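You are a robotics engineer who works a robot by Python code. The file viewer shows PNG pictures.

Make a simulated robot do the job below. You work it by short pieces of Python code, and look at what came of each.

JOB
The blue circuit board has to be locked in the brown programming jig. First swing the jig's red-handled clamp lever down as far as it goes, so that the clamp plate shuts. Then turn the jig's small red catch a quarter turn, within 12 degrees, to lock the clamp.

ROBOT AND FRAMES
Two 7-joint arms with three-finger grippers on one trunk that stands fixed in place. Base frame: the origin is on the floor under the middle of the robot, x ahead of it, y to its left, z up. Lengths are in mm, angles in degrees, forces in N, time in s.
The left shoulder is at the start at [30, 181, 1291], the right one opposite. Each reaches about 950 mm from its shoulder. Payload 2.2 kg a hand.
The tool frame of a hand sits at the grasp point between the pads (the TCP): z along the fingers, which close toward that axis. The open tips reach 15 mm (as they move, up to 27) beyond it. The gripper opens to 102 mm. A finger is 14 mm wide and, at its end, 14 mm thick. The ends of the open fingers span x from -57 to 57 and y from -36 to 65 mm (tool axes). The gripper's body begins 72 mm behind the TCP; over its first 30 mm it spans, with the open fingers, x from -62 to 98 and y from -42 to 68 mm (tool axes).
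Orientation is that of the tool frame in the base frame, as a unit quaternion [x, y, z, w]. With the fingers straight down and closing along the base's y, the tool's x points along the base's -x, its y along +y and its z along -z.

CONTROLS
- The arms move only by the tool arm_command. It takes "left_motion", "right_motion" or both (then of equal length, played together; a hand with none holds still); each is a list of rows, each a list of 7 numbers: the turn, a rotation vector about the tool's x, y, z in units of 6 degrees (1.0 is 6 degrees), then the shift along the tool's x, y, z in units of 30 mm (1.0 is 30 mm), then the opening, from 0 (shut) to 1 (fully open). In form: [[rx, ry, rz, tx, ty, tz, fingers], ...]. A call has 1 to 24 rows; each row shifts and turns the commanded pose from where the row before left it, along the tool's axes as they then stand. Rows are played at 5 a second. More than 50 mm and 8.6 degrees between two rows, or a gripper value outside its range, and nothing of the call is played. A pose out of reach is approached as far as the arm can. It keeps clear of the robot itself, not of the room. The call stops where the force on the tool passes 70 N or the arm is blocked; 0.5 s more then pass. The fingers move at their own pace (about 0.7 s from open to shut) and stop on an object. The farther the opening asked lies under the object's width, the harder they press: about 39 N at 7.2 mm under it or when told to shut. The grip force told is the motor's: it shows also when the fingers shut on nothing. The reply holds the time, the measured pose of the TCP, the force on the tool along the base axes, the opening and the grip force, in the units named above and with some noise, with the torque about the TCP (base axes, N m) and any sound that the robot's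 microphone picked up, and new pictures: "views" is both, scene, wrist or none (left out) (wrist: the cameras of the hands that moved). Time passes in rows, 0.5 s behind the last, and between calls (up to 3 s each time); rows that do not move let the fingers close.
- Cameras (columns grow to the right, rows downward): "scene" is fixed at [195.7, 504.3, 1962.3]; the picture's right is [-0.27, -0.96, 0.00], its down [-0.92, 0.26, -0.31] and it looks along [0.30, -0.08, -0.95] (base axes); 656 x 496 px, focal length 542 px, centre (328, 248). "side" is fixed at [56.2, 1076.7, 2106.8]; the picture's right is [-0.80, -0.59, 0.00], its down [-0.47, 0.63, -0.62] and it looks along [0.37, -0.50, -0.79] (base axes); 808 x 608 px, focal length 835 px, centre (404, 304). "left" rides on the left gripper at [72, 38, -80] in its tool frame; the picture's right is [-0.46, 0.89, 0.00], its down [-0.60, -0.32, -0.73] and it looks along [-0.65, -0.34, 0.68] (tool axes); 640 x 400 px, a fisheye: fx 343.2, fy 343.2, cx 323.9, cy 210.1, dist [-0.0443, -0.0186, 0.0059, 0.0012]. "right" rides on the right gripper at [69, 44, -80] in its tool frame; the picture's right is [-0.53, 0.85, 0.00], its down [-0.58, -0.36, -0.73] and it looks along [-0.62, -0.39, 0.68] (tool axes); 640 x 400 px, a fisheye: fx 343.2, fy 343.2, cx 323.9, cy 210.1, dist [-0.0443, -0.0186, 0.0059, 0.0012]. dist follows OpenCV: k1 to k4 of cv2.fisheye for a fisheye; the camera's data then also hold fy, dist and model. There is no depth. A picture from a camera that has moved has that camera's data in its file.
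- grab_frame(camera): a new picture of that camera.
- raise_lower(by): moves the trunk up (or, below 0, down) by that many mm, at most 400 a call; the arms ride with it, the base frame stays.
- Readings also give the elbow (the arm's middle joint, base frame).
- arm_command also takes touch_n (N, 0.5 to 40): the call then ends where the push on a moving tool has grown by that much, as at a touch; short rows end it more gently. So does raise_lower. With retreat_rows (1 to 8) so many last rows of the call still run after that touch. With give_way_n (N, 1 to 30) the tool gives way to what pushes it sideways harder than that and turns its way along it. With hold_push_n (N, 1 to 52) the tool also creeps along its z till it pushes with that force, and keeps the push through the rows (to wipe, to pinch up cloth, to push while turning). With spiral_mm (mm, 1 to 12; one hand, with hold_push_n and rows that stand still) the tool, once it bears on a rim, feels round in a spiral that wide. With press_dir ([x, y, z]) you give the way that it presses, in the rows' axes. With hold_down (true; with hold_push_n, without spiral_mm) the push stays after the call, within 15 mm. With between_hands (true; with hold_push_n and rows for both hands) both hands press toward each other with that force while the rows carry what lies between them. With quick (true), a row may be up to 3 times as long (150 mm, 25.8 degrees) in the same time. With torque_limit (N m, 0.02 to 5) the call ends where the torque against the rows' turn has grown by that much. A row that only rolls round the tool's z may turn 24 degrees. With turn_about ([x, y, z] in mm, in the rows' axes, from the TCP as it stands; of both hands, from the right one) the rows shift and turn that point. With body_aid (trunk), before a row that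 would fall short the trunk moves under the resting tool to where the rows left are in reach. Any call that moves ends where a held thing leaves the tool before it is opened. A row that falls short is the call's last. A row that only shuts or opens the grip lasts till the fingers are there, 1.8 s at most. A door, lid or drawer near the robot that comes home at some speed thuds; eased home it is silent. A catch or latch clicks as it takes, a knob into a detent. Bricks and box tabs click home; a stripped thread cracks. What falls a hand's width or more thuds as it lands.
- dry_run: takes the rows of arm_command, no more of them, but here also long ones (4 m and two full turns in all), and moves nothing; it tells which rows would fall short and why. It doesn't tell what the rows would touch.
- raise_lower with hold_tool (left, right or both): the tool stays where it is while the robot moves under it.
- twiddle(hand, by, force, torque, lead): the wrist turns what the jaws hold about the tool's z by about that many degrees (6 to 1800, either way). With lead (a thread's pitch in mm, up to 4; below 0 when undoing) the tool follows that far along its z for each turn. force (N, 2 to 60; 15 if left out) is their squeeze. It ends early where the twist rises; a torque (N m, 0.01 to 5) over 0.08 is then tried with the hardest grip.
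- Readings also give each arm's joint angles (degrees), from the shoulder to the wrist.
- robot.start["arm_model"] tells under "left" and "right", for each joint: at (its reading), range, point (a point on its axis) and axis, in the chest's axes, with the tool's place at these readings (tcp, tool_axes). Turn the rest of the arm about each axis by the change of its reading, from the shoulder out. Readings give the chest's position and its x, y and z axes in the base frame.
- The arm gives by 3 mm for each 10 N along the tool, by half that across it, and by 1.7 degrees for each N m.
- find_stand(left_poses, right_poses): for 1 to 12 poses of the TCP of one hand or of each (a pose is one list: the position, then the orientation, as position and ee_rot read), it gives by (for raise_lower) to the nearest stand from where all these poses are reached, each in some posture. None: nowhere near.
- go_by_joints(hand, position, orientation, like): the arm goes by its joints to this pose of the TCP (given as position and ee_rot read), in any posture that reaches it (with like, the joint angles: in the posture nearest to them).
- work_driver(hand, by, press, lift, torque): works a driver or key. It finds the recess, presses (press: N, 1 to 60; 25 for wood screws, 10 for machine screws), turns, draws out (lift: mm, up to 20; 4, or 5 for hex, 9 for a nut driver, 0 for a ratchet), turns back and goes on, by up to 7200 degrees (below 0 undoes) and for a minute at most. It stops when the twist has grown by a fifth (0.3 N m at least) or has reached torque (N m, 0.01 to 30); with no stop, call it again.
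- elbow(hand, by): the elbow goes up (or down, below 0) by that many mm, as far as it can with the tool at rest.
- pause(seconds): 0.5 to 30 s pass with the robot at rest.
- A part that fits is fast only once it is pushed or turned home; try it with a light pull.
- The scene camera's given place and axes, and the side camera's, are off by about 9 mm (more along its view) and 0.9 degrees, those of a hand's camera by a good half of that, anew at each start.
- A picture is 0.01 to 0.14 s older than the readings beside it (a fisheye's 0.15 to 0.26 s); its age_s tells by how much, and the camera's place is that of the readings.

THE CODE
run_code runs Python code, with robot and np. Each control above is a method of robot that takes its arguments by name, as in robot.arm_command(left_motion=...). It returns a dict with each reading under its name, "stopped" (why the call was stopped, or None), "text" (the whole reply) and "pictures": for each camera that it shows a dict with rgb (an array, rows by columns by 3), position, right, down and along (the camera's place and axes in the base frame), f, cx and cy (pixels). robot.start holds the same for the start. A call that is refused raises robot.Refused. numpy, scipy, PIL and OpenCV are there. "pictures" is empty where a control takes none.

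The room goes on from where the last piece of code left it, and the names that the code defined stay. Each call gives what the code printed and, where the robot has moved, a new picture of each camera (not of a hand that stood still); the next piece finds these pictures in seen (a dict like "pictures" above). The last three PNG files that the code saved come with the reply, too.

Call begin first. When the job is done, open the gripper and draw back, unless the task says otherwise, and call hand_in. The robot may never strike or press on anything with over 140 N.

Request:
begin()

```text
The code runs in /workdir/runs/start0.
clock: 0.0
left_position: [166.4, 587.3, 1219.9]
left_ee_rot: [0.0, 1.0, -0.001, -0.002]
left_wrist_force: [0.2, -0.1, 0.2]
left_torque: [0.02, 0.03, 0.0]
left_opening: 99.9
left_gripper_force: 0.1
left_joint angles: [67.6, -9.1, 10.6, 108.2, -9.6, 52.0, -62.9]
left_elbow: [34.1, 321.2, 1635.9]
right_position: [492.8, 58.4, 1311.1]
right_ee_rot: [0.0, 1.0, 0.0, -0.002]
right_wrist_force: [0.5, -0.3, -0.5]
right_torque: [-0.01, 0.02, 0.0]
right_opening: 99.8
right_gripper_force: 0.0
right_joint angles: [-33.9, 26.0, 14.0, 78.7, -17.2, 73.5, 40.7]
right_elbow: [222.5, -157.0, 1604.6]
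trunk travel left (down, up): [-375.0, 165.0]
chest position: [2.9, 1.9, 1289.2]
chest axes: [[1.0, 0.0, -0.002], [0.0, 1.0, -0.0018], [0.002, 0.0018, 1.0]]
at 0 s; pictures: scene, right, left, side
```

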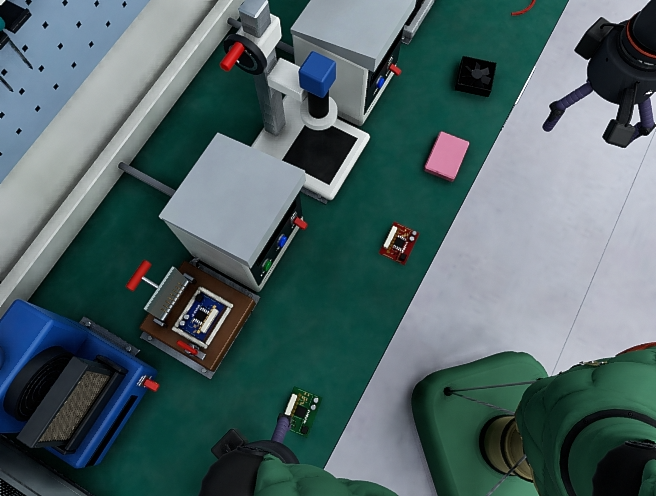

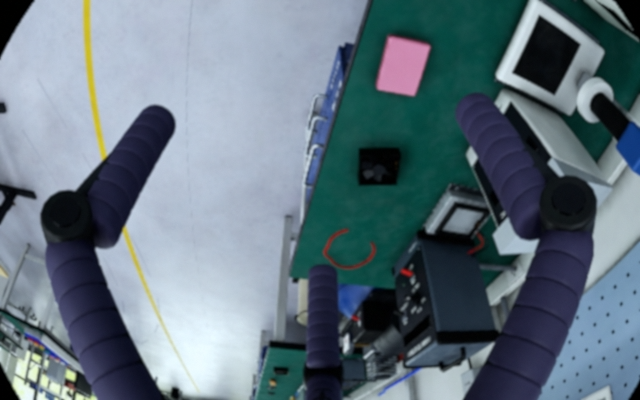

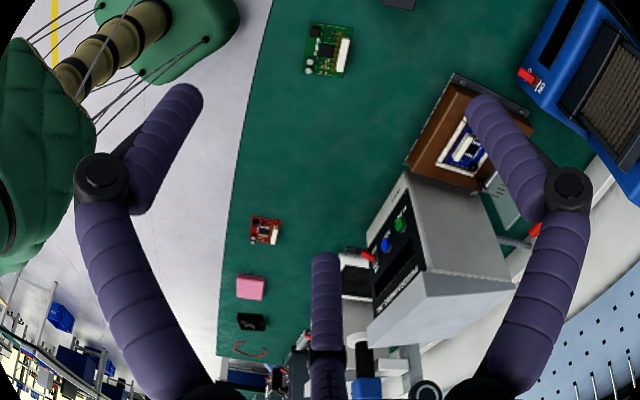

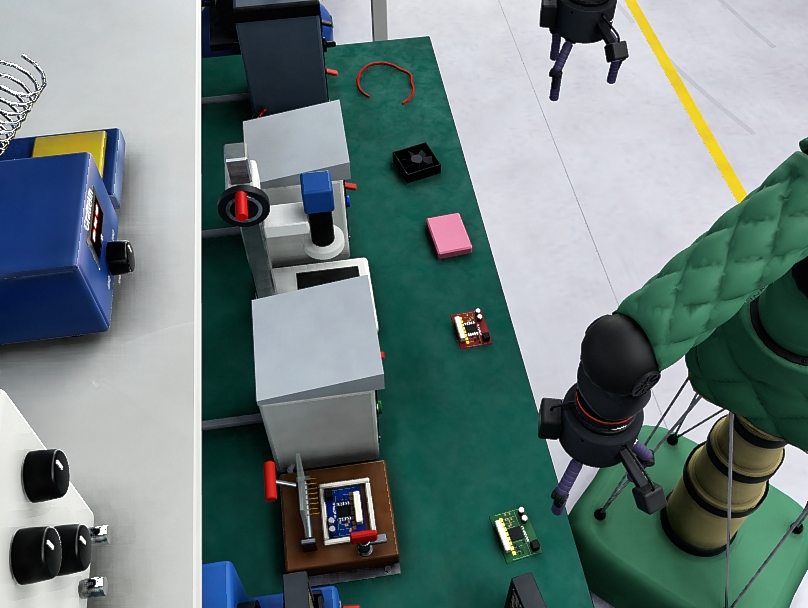

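```python
from PIL import Image
import cv2
S=robot.start
print(S.keys())
print(S['arm_model'])
for k,p in S['pictures'].items():
    print(k,{a:b for a,b in p.items() if a!='rgb'})
def crop(p,box,name,s=5):
    im=Image.fromarray(p['rgb']).crop(box); im=im.resize((im.width*s,im.height*s),Image.BICUBIC); im.save(name)
crop(S['pictures']['scene'],(110,240,280,400),'a.png',6)
crop(S['pictures']['side'],(245,435,415,600),'b.png',6)
crop(S['pictures']['left'],(390,60,580,260),'c.png',5)
```

```text
dict_keys(['stopped', 'text', 'clock', 'left_position', 'left_ee_rot', 'left_wrist_force', 'left_torque', 'left_opening', 'left_gripper_force', 'left_joint angles', 'left_elbow', 'right_position', 'right_ee_rot', 'right_wrist_force', 'right_torque', 'right_opening', 'right_gripper_force', 'right_joint angles', 'right_elbow', 'trunk travel left (down, up)', 'chest position', 'chest axes', 'pictures', 'arm_model'])
{'left': {'at': [67.58, -9.11, 10.63, 108.23, -9.62, 52.0, -62.86], 'range': [[-129.0, 129.0], [-84.0, 118.0], [-26.0, 95.0], [2.0, 147.0], [-164.0, 164.0], [-115.0, 115.0], [-172.0, 172.0]], 'point': [[27.7, 121.8, -155.7], [27.4, 179.0, 1.7], [15.7, 216.3, 184.8], [31.8, 317.1, 346.2], [76.5, 418.2, 308.0], [161.1, 583.3, 163.8], [161.2, 583.5, 93.8]], 'axis': [[-0.0019, 0.3412, 0.94], [-0.9242, 0.3585, -0.132], [-0.9242, 0.3585, -0.132], [-0.9242, 0.3585, -0.132], [-0.3602, -0.7027, 0.6136], [-0.8899, 0.4562, 0.0], [-0.0012, -0.0023, 1.0]], 'slides': [False, False, False, False, False, False, False], 'tcp': [161.4, 583.8, -64.7], 'tool_axes': [[-1.0, -0.0001, -0.0012], [-0.0001, 1.0, 0.0023], [0.0012, 0.0023, -1.0]]}, 'right': {'at': [-33.94, 26.04, 13.99, 78.67, -17.24, 73.48, 40.65], 'range': [[-129.0, 129.0], [-84.0, 118.0], [-26.0, 95.0], [2.0, 147.0], [-164.0, 164.0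], [-115.0, 115.0], [-172.0, 172.0]], 'point': [[27.7, -125.8, -156.2], [27.4, -183.5, 1.1], [95.3, -198.4, 174.9], [219.0, -161.0, 315.5], [314.6, -93.7, 319.3], [485.8, 53.2, 253.4], [486.0, 53.4, 183.4]], 'axis': [[0.0019, 0.3446, -0.9388], [-0.559, 0.7788, 0.2847], [-0.559, 0.7788, 0.2847], [-0.559, 0.7788, 0.2847], [0.7282, 0.6253, -0.2806], [-0.6514, 0.7588, 0.0003], [0.0028, 0.0028, -1.0]], 'slides': [False, False, False, False, False, False, False], 'tcp': [486.4, 53.8, 24.9], 'tool_axes': [[-1.0, 0.0002, -0.0028], [0.0001, 1.0, 0.0028], [0.0028, 0.0028, -1.0]]}}
scene {'position': array([ 195.7,  504.3, 1962.3]), 'right': array([-0.2711, -0.9626,  0.    ]), 'down': array([-0.9154,  0.2578, -0.3092]), 'along': array([ 0.2977, -0.0838, -0.951 ]), 'f': 542.0, 'cx': 328.0, 'cy': 248.0, 'age_s': 0.038}
right {'position': array([ 423.5,  103.9, 1391.6]), 'right': array([ 0.5346,  0.8451, -0.0015]), 'down': array([ 0.577 , -0.3637,  0.7312]), 'along': array([ 0.6175, -0.3917, -0.6821]), 'f': 343.2, 'cx': 323.9, 'cy': 210.1, 'fy': 343.2, 'dist': array([-0.0443, -0.0186,  0.0059,  0.0012]), 'model': 'fisheye', 'age_s': 0.25}
left {'position': array([  93.8,  626.3, 1300.3]), 'right': array([ 0.4651,  0.8853, -0.0013]), 'down': array([ 0.6061, -0.3172,  0.7293]), 'along': array([ 0.6453, -0.34  , -0.6841]), 'f': 343.2, 'cx': 323.9, 'cy': 210.1, 'fy': 343.2, 'dist': array([-0.0443, -0.0186,  0.0059,  0.0012]), 'model': 'fisheye', 'age_s': 0.216}
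side {'position': array([  56.2, 1076.7, 2106.8]), 'right': array([-0.8038, -0.5949,  0.    ]), 'down': array([-0.4678,  0.632 , -0.6179]), 'along': array([ 0.3676, -0.4967, -0.7862]), 'f': 835.2, 'cx': 404.0, 'cy': 304.0, 'age_s': 0.026}
at 0 s; pictures: a.png, b.png, c.png
```

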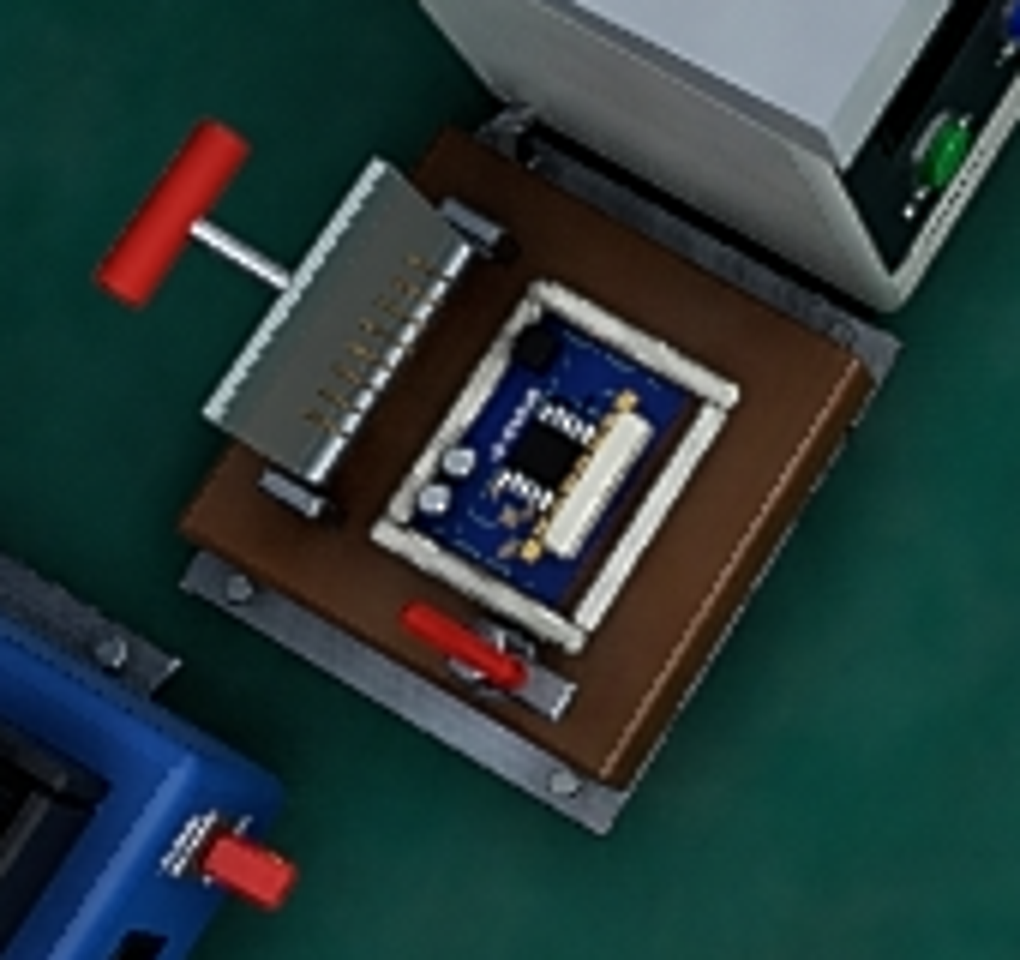

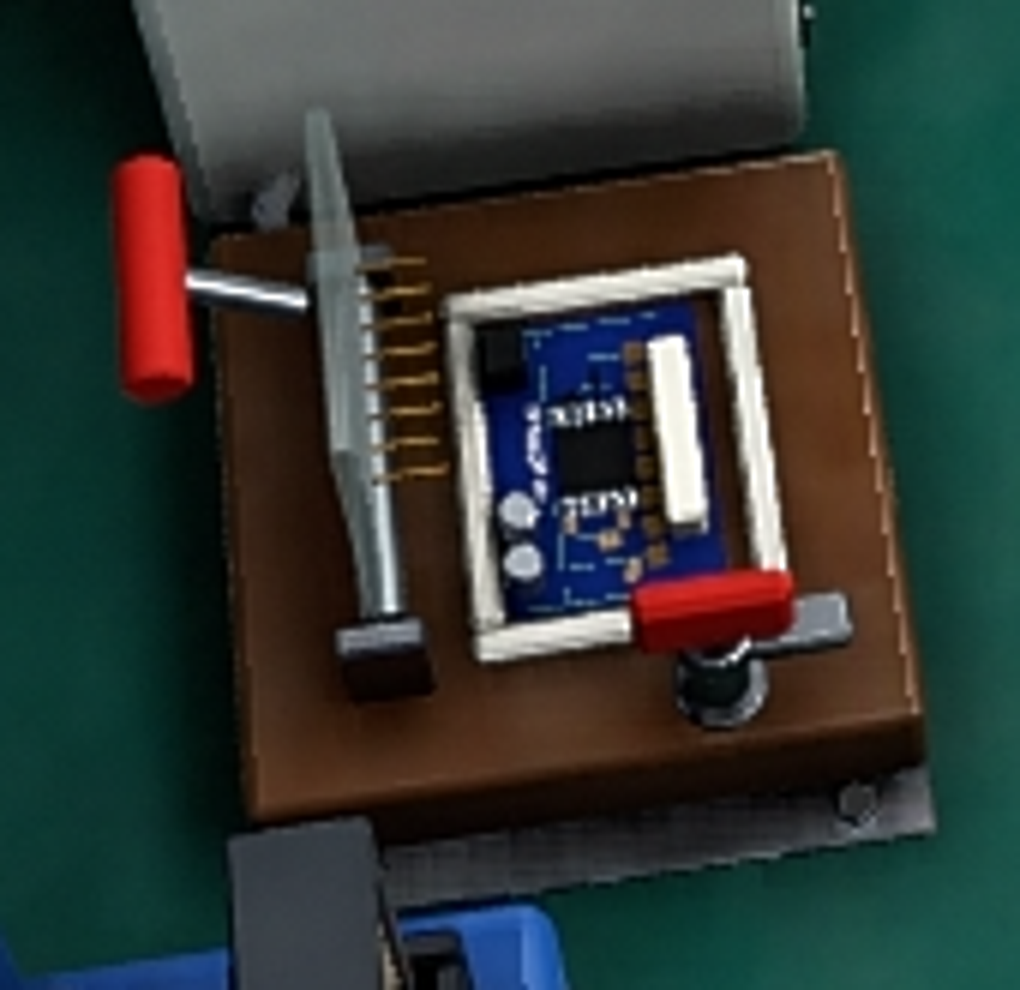

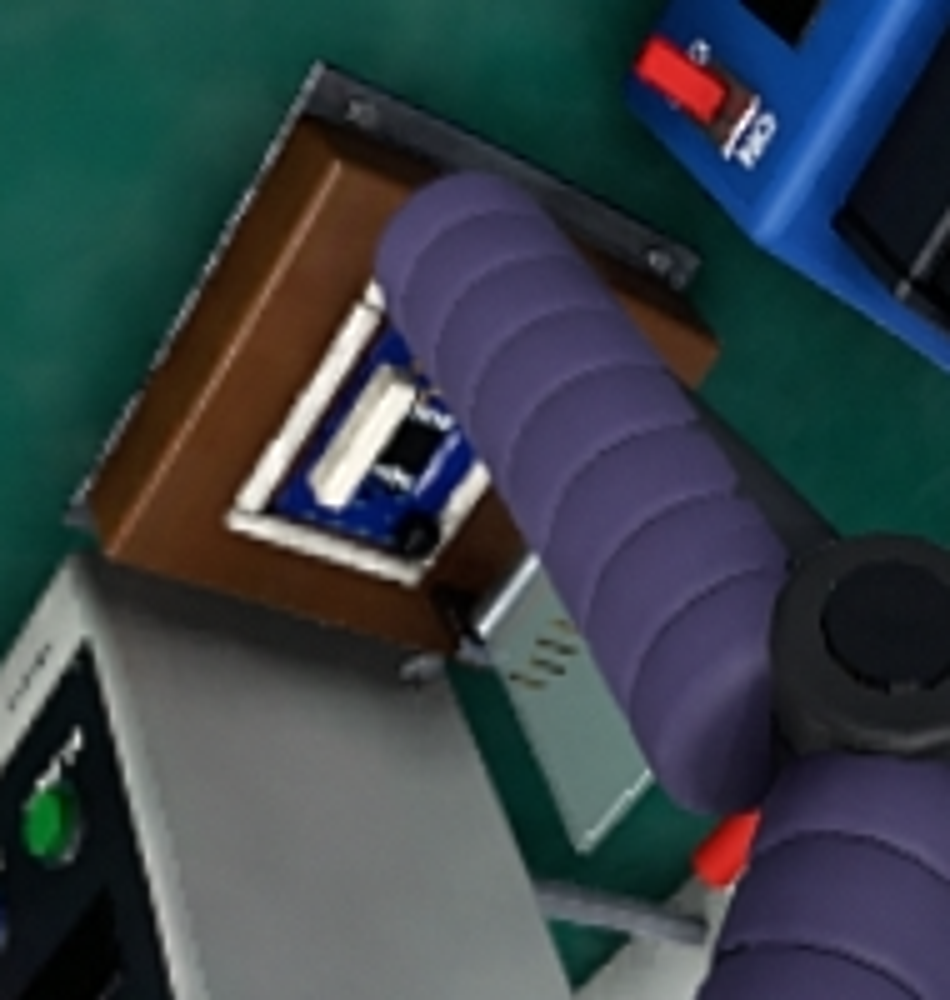

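```python
from scipy.spatial.transform import Rotation as Rot
np.set_printoptions(precision=1,suppress=True,linewidth=160)
def ray(p,u,v):
    if p.get('model')=='fisheye':
        K=np.array([[p['f'],0,p['cx']],[0,p['fy'],p['cy']],[0,0,1.]])
        xy=cv2.fisheye.undistortPoints(np.array([[[u,v]]],float),K,np.array(p['dist'],float))[0,0]
    else: xy=[(u-p['cx'])/p['f'],(v-p['cy'])/p['f']]
    d=xy[0]*np.array(p['right'])+xy[1]*np.array(p['down'])+np.array(p['along'])
    return np.array(p['position'],float),d/np.linalg.norm(d)
def proj(p,X):
    X=np.array(X,float)-p['position']; c=np.array([X@p['right'],X@p['down'],X@p['along']])
    if p.get('model')=='fisheye':
        r=np.hypot(c[0],c[1]); th=np.arctan2(r,c[2]); k=p['dist']
        td=th*(1+k[0]*th**2+k[1]*th**4+k[2]*th**6+k[3]*th**8)
        return np.array([p['cx']+p['f']*td*c[0]/r,p['cy']+p['fy']*td*c[1]/r])
    return np.array([p['cx']+p['f']*c[0]/c[2],p['cy']+p['f']*c[1]/c[2]])
def tri(*rays):
    A=np.zeros((3,3));b=np.zeros(3)
    for o,d in rays:
        M=np.eye(3)-np.outer(d,d);A+=M;b+=M@o
    X=np.linalg.solve(A,b)
    return X,np.array([np.linalg.norm(np.cross(X-o,d)) for o,d in rays])
P0=S['pictures']
sc=lambda x,y:ray(P0['scene'],110+x/6,240+y/6)
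sd=lambda x,y:ray(P0['side'],245+x/6,435+y/6)
pts={'h_far':((222,135),(148,170)),'h_near':((120,290),(157,385)),'h_mid':((170,212),(152,277)),
'plate_far':((378,160),(318,110)),'plate_near':((208,412),(342,455)),
'rod_plate':((295,280),(310,300)),
'nest_bf':((540,283),(445,300)),'nest_ff':((738,390),(745,257)),'nest_bn':((372,535),(478,655)),
'base_bf':((447,128),(212,235)),'base_ff':((858,350),(835,152)),'base_fn':((605,775),(918,715)),'base_bn':((182,520),(250,812)),
'catch':((465,642),(712,590)),'tongue':((567,698),(848,612)),'hinge_near':((292,492),(380,635)),'hinge_far':((472,222),(350,255))}
for k,(a,b) in pts.items(): print(k,*tri(sc(*a),sd(*b)))
# box top corners
for a,b in [((218,133),(252,298)),((160,216),(256,401))]:
    print(*tri(ray(P0['scene'],*a),ray(P0['side'],*b)))
for a,b in [((305,170),(369,276)),((254,261),(384,374))]:
    print(*tri(ray(P0['scene'],*a),ray(P0['side'],*b)))
print('green',*tri(ray(P0['scene'],301,411),ray(P0['side'],516,535),ray(P0['left'],328,50)))
print('pink',*tri(ray(P0['scene'],447,154),ray(P0['side'],449,233),ray(P0['left'],250,285),ray(P0['right'],404,65)))
```

```text
h_far [ 546.6  741.9 1027.5] [3.4 3.4]
h_near [ 509.4  780.4 1022.8] [3.2 3.2]
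h_mid [ 527.9  761.5 1025.3] [3.4 3.4]
plate_far [ 530.6  701.1 1014.1] [3.8 3.8]
plate_near [ 468.7  764.7 1010.8] [3.9 3.9]
rod_plate [505.4 735.6 998.7] [3.9 3.9]
nest_bf [517.8 682.  893. ] [2.5 2.5]
nest_ff [462.7 625.4 893.3] [3.5 3.5]
nest_bn [448.3 751.9 894.6] [2.8 2.8]
base_bf [582.  702.7 887.7] [2.5 2.5]
base_ff [465.7 584.  886.5] [4.6 4.6]
base_fn [352.8 695.8 885. ] [3.1 3.1]
base_bn [471.9 814.  884.5] [3.7 3.7]
catch [396.4 718.9 944.4] [2.1 2.1]
tongue [374.  696.1 920.3] [3.3 3.3]
hinge_near [463.4 768.7 918.4] [2.8 2.8]
hinge_far [536.3 695.2 918.6] [2.7 2.7]
[ 737.5  560.7 1081.1] [2.2 2.2]
[ 608.   693.7 1073.6] [2.7 2.7]
[ 609.6  427.9 1100.7] [4.7 4.7]
[ 480.8  553.4 1085.7] [0.9 0.9]
green [232.4 552.4 857.7] [4.2 5.9 6.3]
pink [677.3  95.1 860.3] [8.8 7.6 9.2 6.1]
at 0 s; pictures: none, as the robot has not moved
```

```python
A=np.array([1,1,0])/2**.5; B=np.array([-1,1,0])/2**.5; Z=np.array([0,0,1.])
J=np.stack([A,B,Z],1)
def W(a,b,z): return a*A+b*B+z*Z
def toJ(X): return J.T@np.array(X)
def ori(tilt=0,roll=0,side=0):
    # tool x=+B,y=+A,z=down; tilt>0: fingers point to +A ; roll about tool z
    R0=Rot.from_matrix(np.stack([B,A,-Z],1))
    return Rot.from_rotvec(A*np.radians(side))*Rot.from_rotvec(-B*np.radians(tilt))*R0*Rot.from_rotvec([0,0,np.radians(roll)])
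print(toJ(ori(30).as_matrix()[:,2])*10)
last=S
def pose(h='left'): return np.array(last[h+'_position'],float),Rot.from_quat(last[h+'_ee_rot'])
def rows_to(p0,R0,p1,R1,g,mm=30,deg=6,n=None):
    rv=(R0.inv()*R1).as_rotvec()
    if n is None: n=max(1,int(np.ceil(max(np.linalg.norm(p1-p0)/mm,np.degrees(np.linalg.norm(rv))/deg))))
    rows=[];R=R0
    for i in range(n):
        t=R.inv().apply((p1-p0)/n)
        rows.append([*(np.degrees(rv)/n/6),*(t/30),g]); R=R*Rot.from_rotvec(rv/n)
    return [[float(x) for x in r] for r in rows]
def show(r,h='left'):
    print('t',r['clock'],'J',toJ(r[h+'_position']),'F_J',toJ(r[h+'_wrist_force']),'T',np.round(J.T@np.array(r[h+'_torque']),2).tolist(),'open',r[h+'_opening'],'gf',r[h+'_gripper_force'],'stop',r['stopped'])
def cmd(rows,h='left',**k):
    global last
    k.setdefault('views','none')
    r=robot.arm_command(**{h+'_motion':rows},**k); last=r; show(r,h); return r
def go(p,R,g,h='left',mm=30,deg=6,**k):
    rows=rows_to(*pose(h),np.array(p,float),R,g,mm,deg)
    for i in range(0,len(rows),24):
        r=cmd(rows[i:i+24],h,**k)
        if r['stopped']: break
    return r
crop(P0['scene'],(0,280,200,496),'a.png',4)
crop(P0['side'],(195,520,395,608),'b.png',5)
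for a,b in [((72,356),(284,574)),((110,372),(307,572))]:
    X,e=tri(ray(P0['scene'],*a),ray(P0['side'],*b));print(toJ(X),e)
print(toJ(pose()[0]))
rows=rows_to(*pose(),W(760,240,1160),ori(30),1)
print(len(rows),robot.dry_run(left_motion=rows)['text'])
for t in (0,15,30,45):
    print(t,robot.find_stand(left_poses=[[*W(912,165,1025),*ori(t).as_quat()]])['text'])
for t in (0,10):
  for ro in (0,90,-90,180):
    print(t,ro,robot.find_stand(left_poses=[[*W(789,228,950),*ori(t,ro).as_quat()]])['text'])
```

```text
[ 5.   0.  -8.7]
[ 894.6  328.4 1095.5] [3.6 3.6]
[ 859.1  318.5 1043.9] [9.3 9.3]
[ 532.9  297.6 1219.9]
9 every row is in reach
0 by: None
15 by: None
30 by: 0.0
45 by: -100.0
0 0 by: -100.0
0 90 by: -100.0
0 -90 by: -100.0
0 180 by: -100.0
10 0 by: -100.0
10 90 by: -100.0
10 -90 by: -100.0
10 180 by: -100.0
at 0 s; pictures: scene, side, a.png, b.png
```

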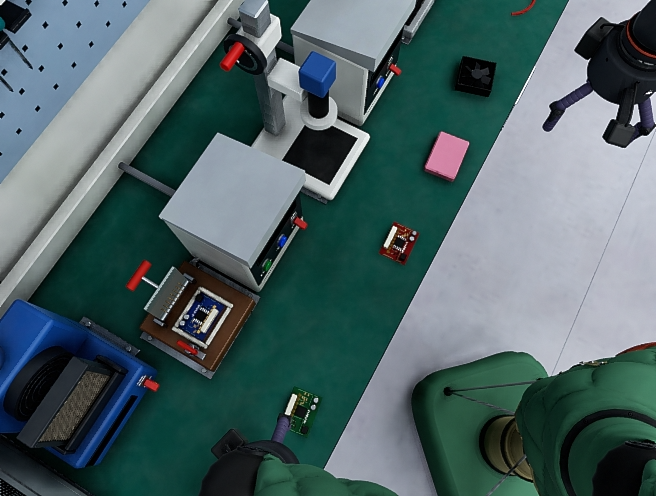

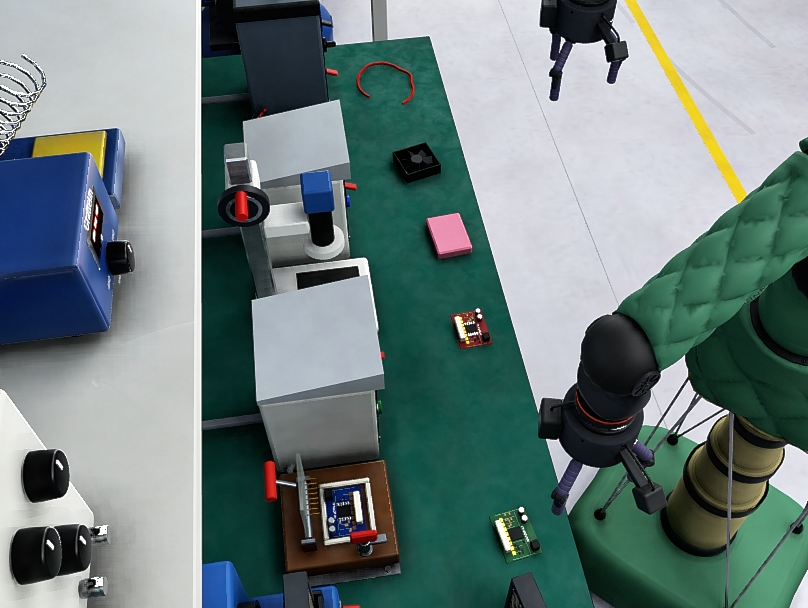

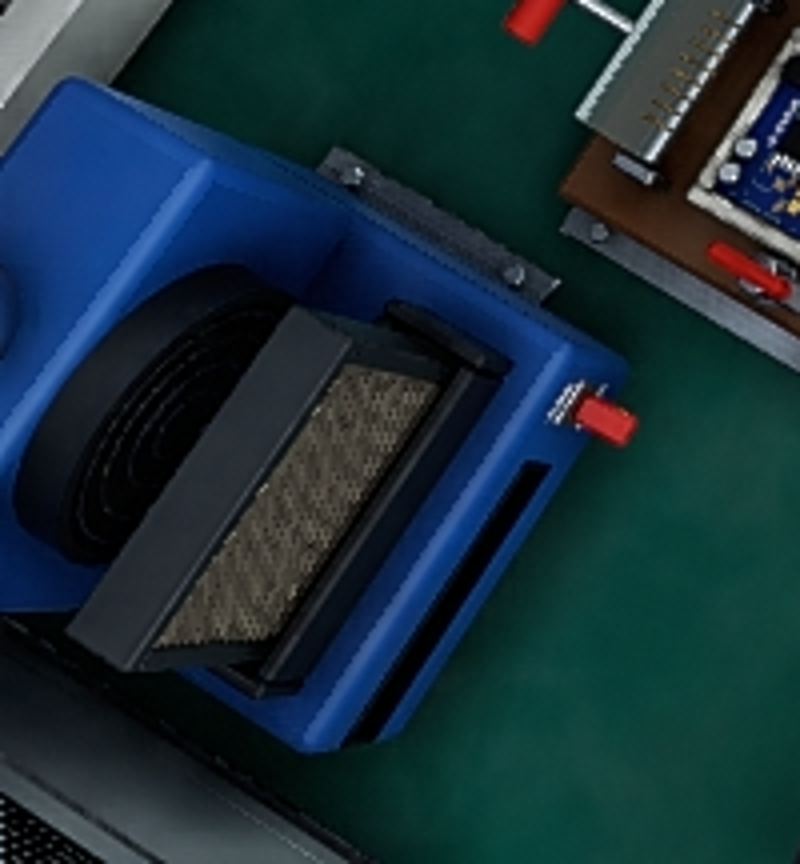

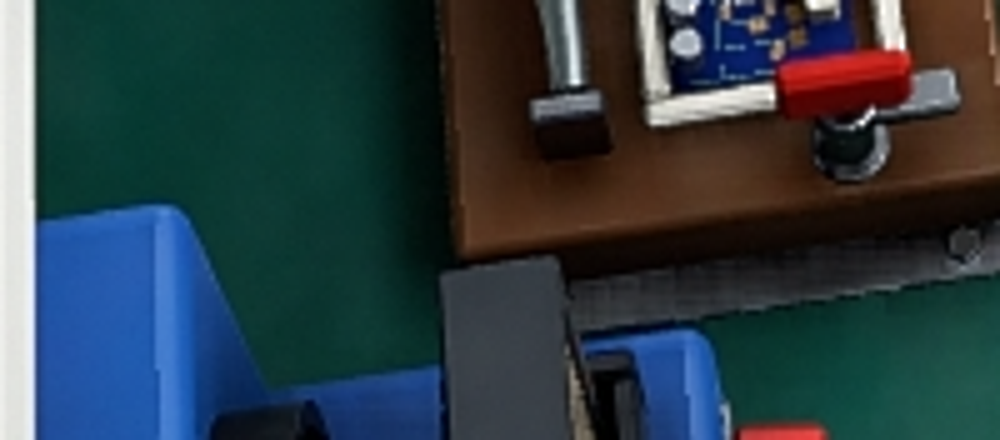

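```python
r=robot.raise_lower(by=-100,hold_tool='left'); last=r; print(r['text'])
rows=rows_to(*pose(),W(740,230,1150),ori(30),1)
print(len(rows),robot.dry_run(left_motion=rows)['text'])
r=go(W(740,230,1150),ori(30),1)
print(r['text'])
```

```text
clock: 2.1
left_position: [166.5, 588.6, 1220.6]
left_ee_rot: [0.0, 1.0, -0.001, -0.002]
left_wrist_force: [1.0, -0.2, 0.0]
left_torque: [0.02, 0.05, 0.0]
left_opening: 99.9
left_gripper_force: 0.1
left_joint angles: [65.3, -12.9, 5.9, 101.6, -9.0, 67.3, -63.1]
left_elbow: [19.1, 290.6, 1551.5]
right_position: [491.8, 60.0, 1212.5]
right_ee_rot: [0.0, 1.0, -0.001, -0.002]
right_wrist_force: [0.2, -0.1, -0.7]
right_torque: [0.0, 0.02, -0.02]
right_opening: 99.8
right_gripper_force: 0.0
right_joint angles: [-34.0, 25.7, 15.1, 77.9, -17.2, 73.6, 40.7]
right_elbow: [221.7, -156.8, 1505.9]
trunk travel left (down, up): [-275.0, 265.0]
chest position: [1.9, 2.2, 1191.0]
chest axes: [[1.0, 0.0, -0.002], [0.0, 1.0, -0.0017], [0.002, 0.0017, 1.0]]
9 every row is in reach
t 5.2 J [ 737.3  230.4 1152.9] F_J [-0.2 -0.2  0.3] T [-0.01, 0.01, -0.01] open 99.9 gf 0.2 stop None
clock: 5.2
left_position: [358.4, 684.3, 1152.9]
left_ee_rot: [0.37, 0.892, 0.238, 0.098]
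left_wrist_force: [0.0, -0.3, 0.3]
left_torque: [-0.02, 0.0, -0.01]
left_opening: 99.9
left_gripper_force: 0.2
left_joint angles: [54.1, 0.0, 12.2, 95.1, -10.6, 27.0, -95.7]
left_elbow: [76.4, 363.1, 1513.8]
right_position: [491.2, 59.0, 1211.1]
right_ee_rot: [0.0, 1.0, -0.001, -0.002]
right_wrist_force: [-0.5, 0.1, 0.3]
right_torque: [-0.02, 0.01, -0.02]
right_opening: 99.8
right_gripper_force: 0.1
right_joint angles: [-34.0, 25.6, 15.1, 78.1, -17.3, 73.4, 40.7]
right_elbow: [221.3, -157.9, 1503.9]
left joints allow a turn about the tool's z of: [70.0, -270.0]
trunk travel left (down, up): [-275.0, 265.0]
chest position: [2.2, 2.4, 1191.0]
chest axes: [[1.0, 0.0, -0.0023], [0.0, 1.0, -0.0019], [0.0023, 0.0019, 1.0]]
at 5 s; pictures: scene, right, left, side
```

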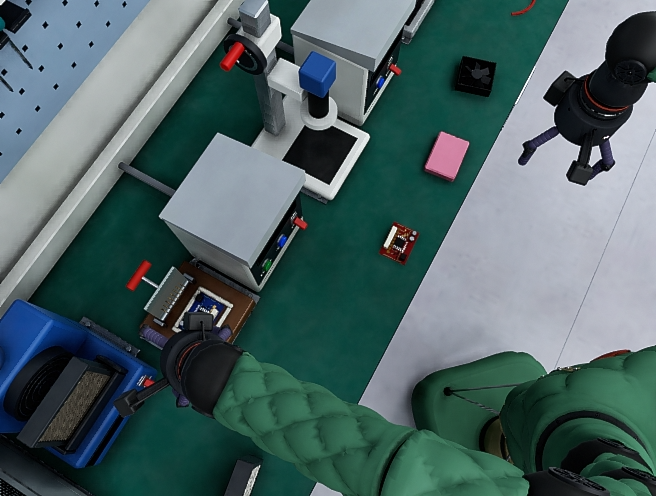

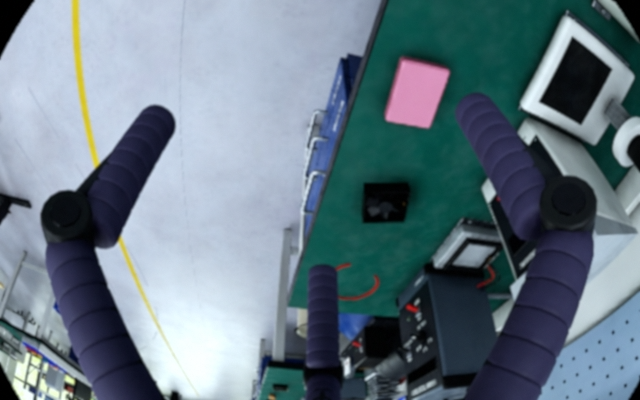

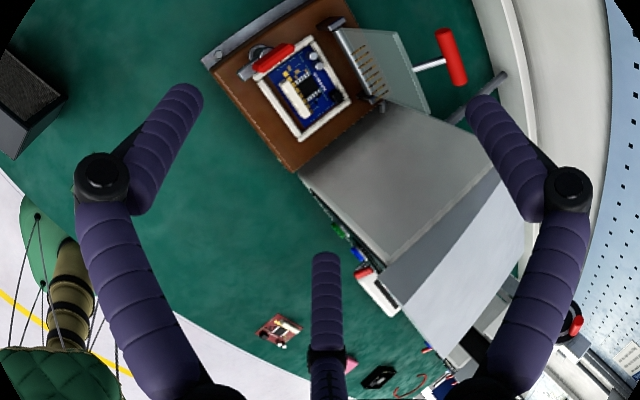

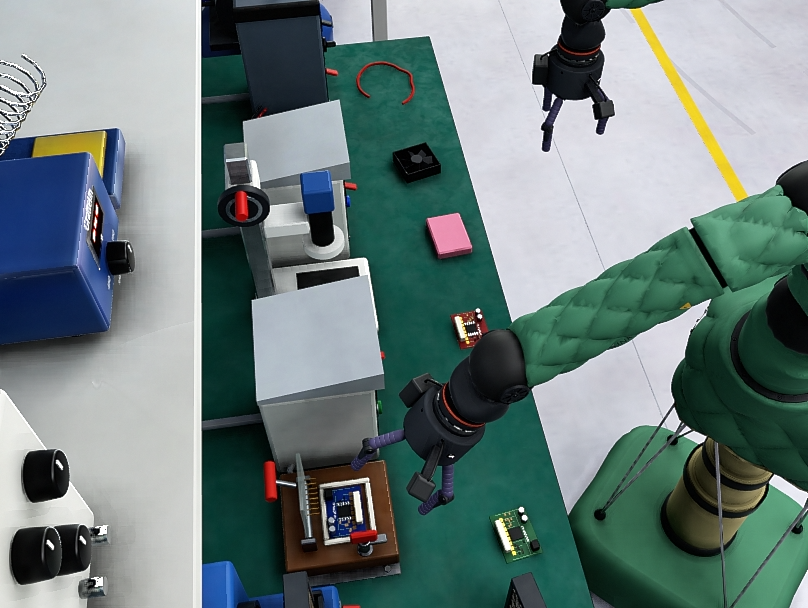

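```python
V=[seen['left']]; Q1=dict(seen)
crop(seen['side'],(335,320,545,530),'a.png',5)
crop(seen['scene'],(100,290,270,440),'b.png',6)
crop(seen['left'],(190,0,490,190),'c.png',4)
```

```text
at 5 s; pictures: a.png, b.png, c.png
```

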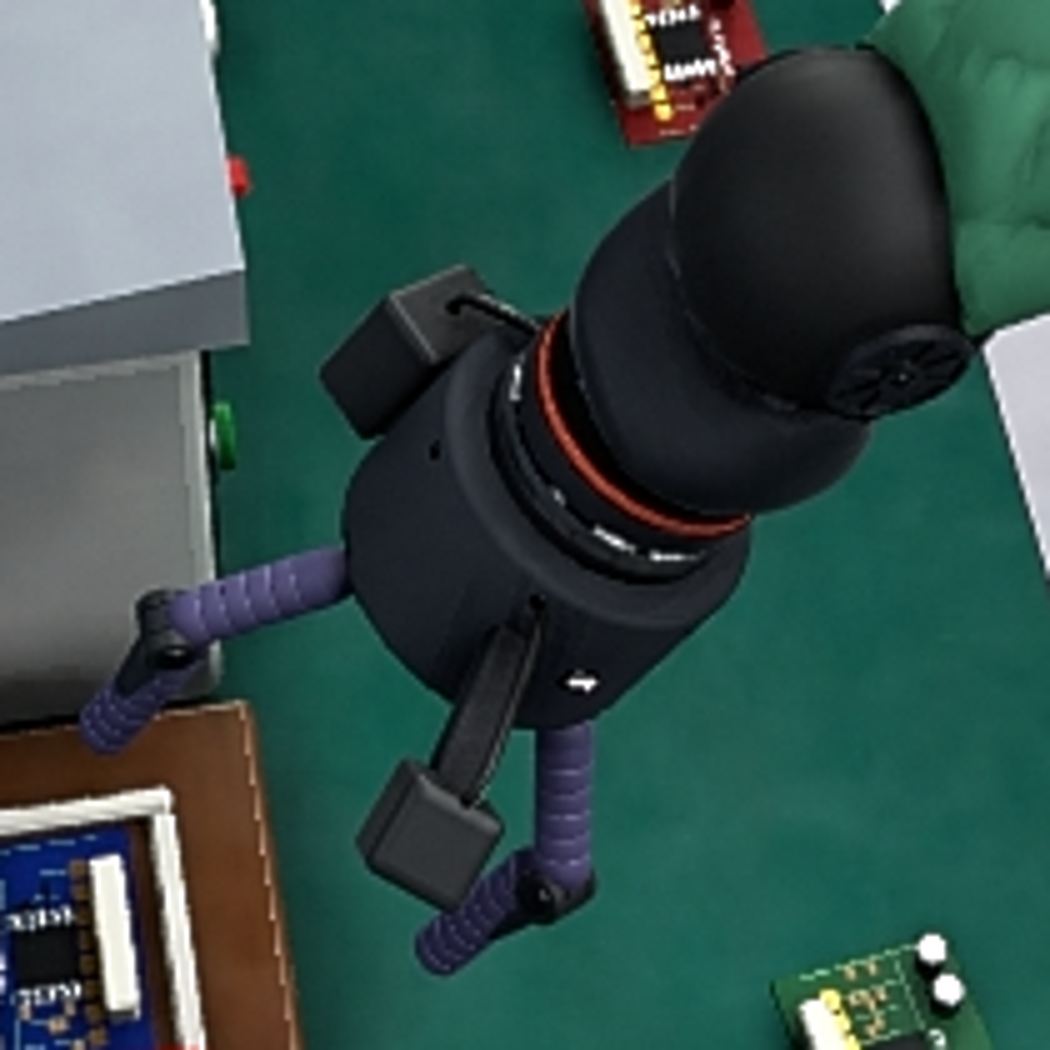

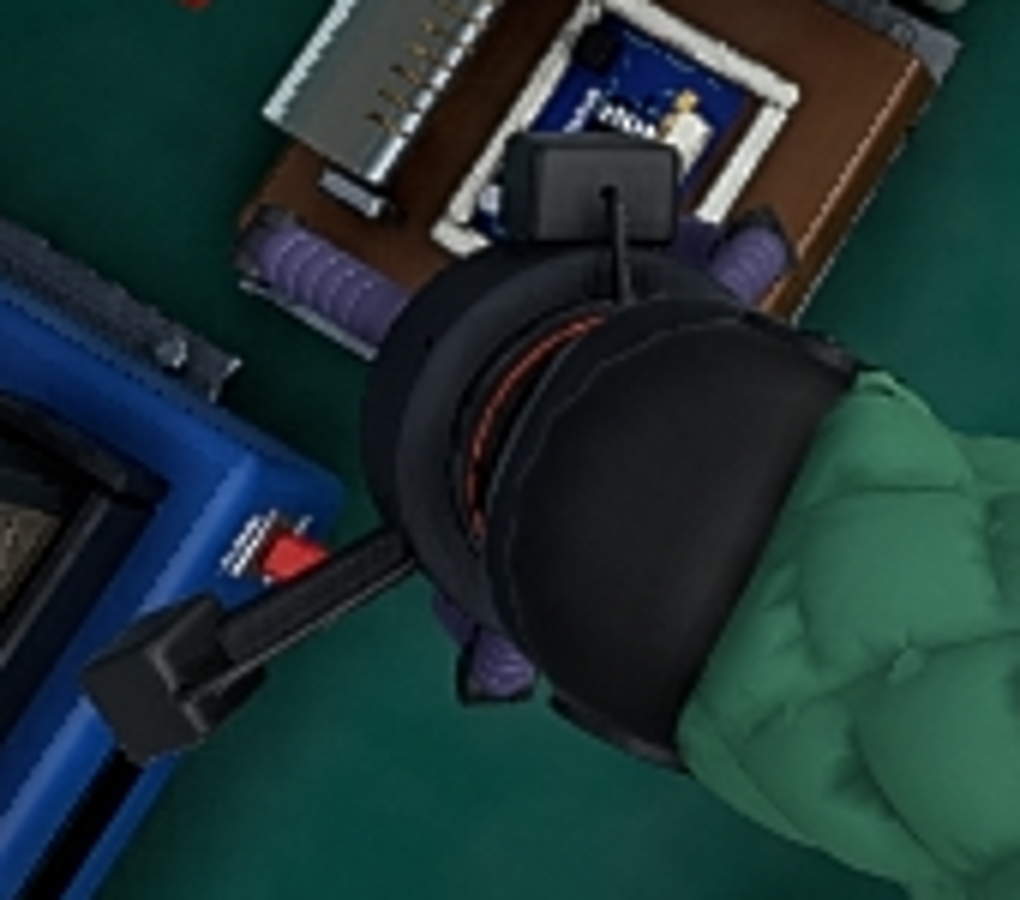

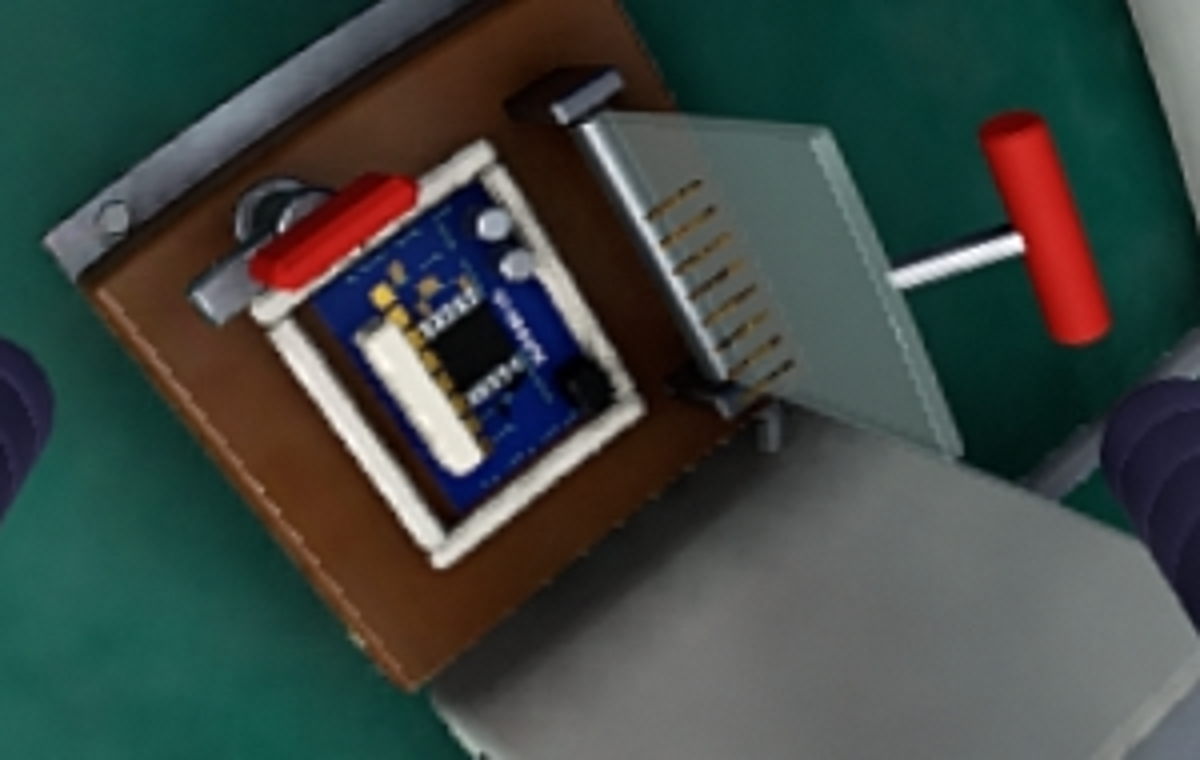

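```python
VP=[pose()]
def snap(name=None,s=2):
    global last
    last=robot.pause(seconds=0.6)
    p=robot.grab_frame(camera='left')['pictures']['left']
    V.append(p);VP.append(pose())
    if name: crop(p,(0,0,640,400),name,s)
    return p
go(W(830,190,1100),ori(30),1); snap('a.png')
go(W(770,195,1020),ori(30),1); snap('b.png')
go(W(730,185,1020),ori(30,-60),1); snap('c.png')
print(last['text'])
```

```text
t 6.6 J [ 832.1  193.3 1102.2] F_J [ 0.4  0.  -0.3] T [-0.05, 0.02, 0.0] open 99.9 gf 0.0 stop None
t 8.6 J [ 768.3  192.8 1018.1] F_J [ 0.4  1.  -0.8] T [0.02, 0.02, 0.0] open 99.9 gf 0.1 stop None
t 12.0 J [ 729.5  183.6 1018.8] F_J [0.  0.  0.1] T [-0.01, 0.02, -0.02] open 99.9 gf 0.1 stop None
clock: 12.6
left_position: [385.6, 646.0, 1018.6]
left_ee_rot: [-0.127, 0.957, 0.16, 0.205]
left_wrist_force: [0.2, -0.3, -0.7]
left_mean force: [-0.04, -0.1, 0.09]
left_torque: [-0.05, 0.01, 0.03]
left_opening: 99.9
left_gripper_force: 0.1
left_joint angles: [51.9, -3.2, 40.2, 86.2, -31.6, 12.4, -12.7]
left_elbow: [112.1, 387.4, 1449.9]
right_position: [491.3, 59.1, 1211.0]
right_ee_rot: [0.0, 1.0, -0.001, -0.002]
right_wrist_force: [0.5, 0.3, 1.1]
right_mean force: [-0.12, 0.09, -0.18]
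right_torque: [-0.01, -0.03, -0.01]
right_opening: 99.8
right_gripper_force: 0.1
right_joint angles: [-34.0, 25.5, 15.1, 78.1, -17.3, 73.4, 40.7]
right_elbow: [223.2, -157.6, 1506.0]
trunk travel left (down, up): [-275.0, 265.0]
chest position: [3.3, 1.5, 1191.0]
chest axes: [[1.0, 0.0, -0.0024], [0.0, 1.0, -0.0019], [0.0024, 0.0019, 1.0]]
at 13 s; pictures: scene, left, side, a.png, b.png, c.png
```

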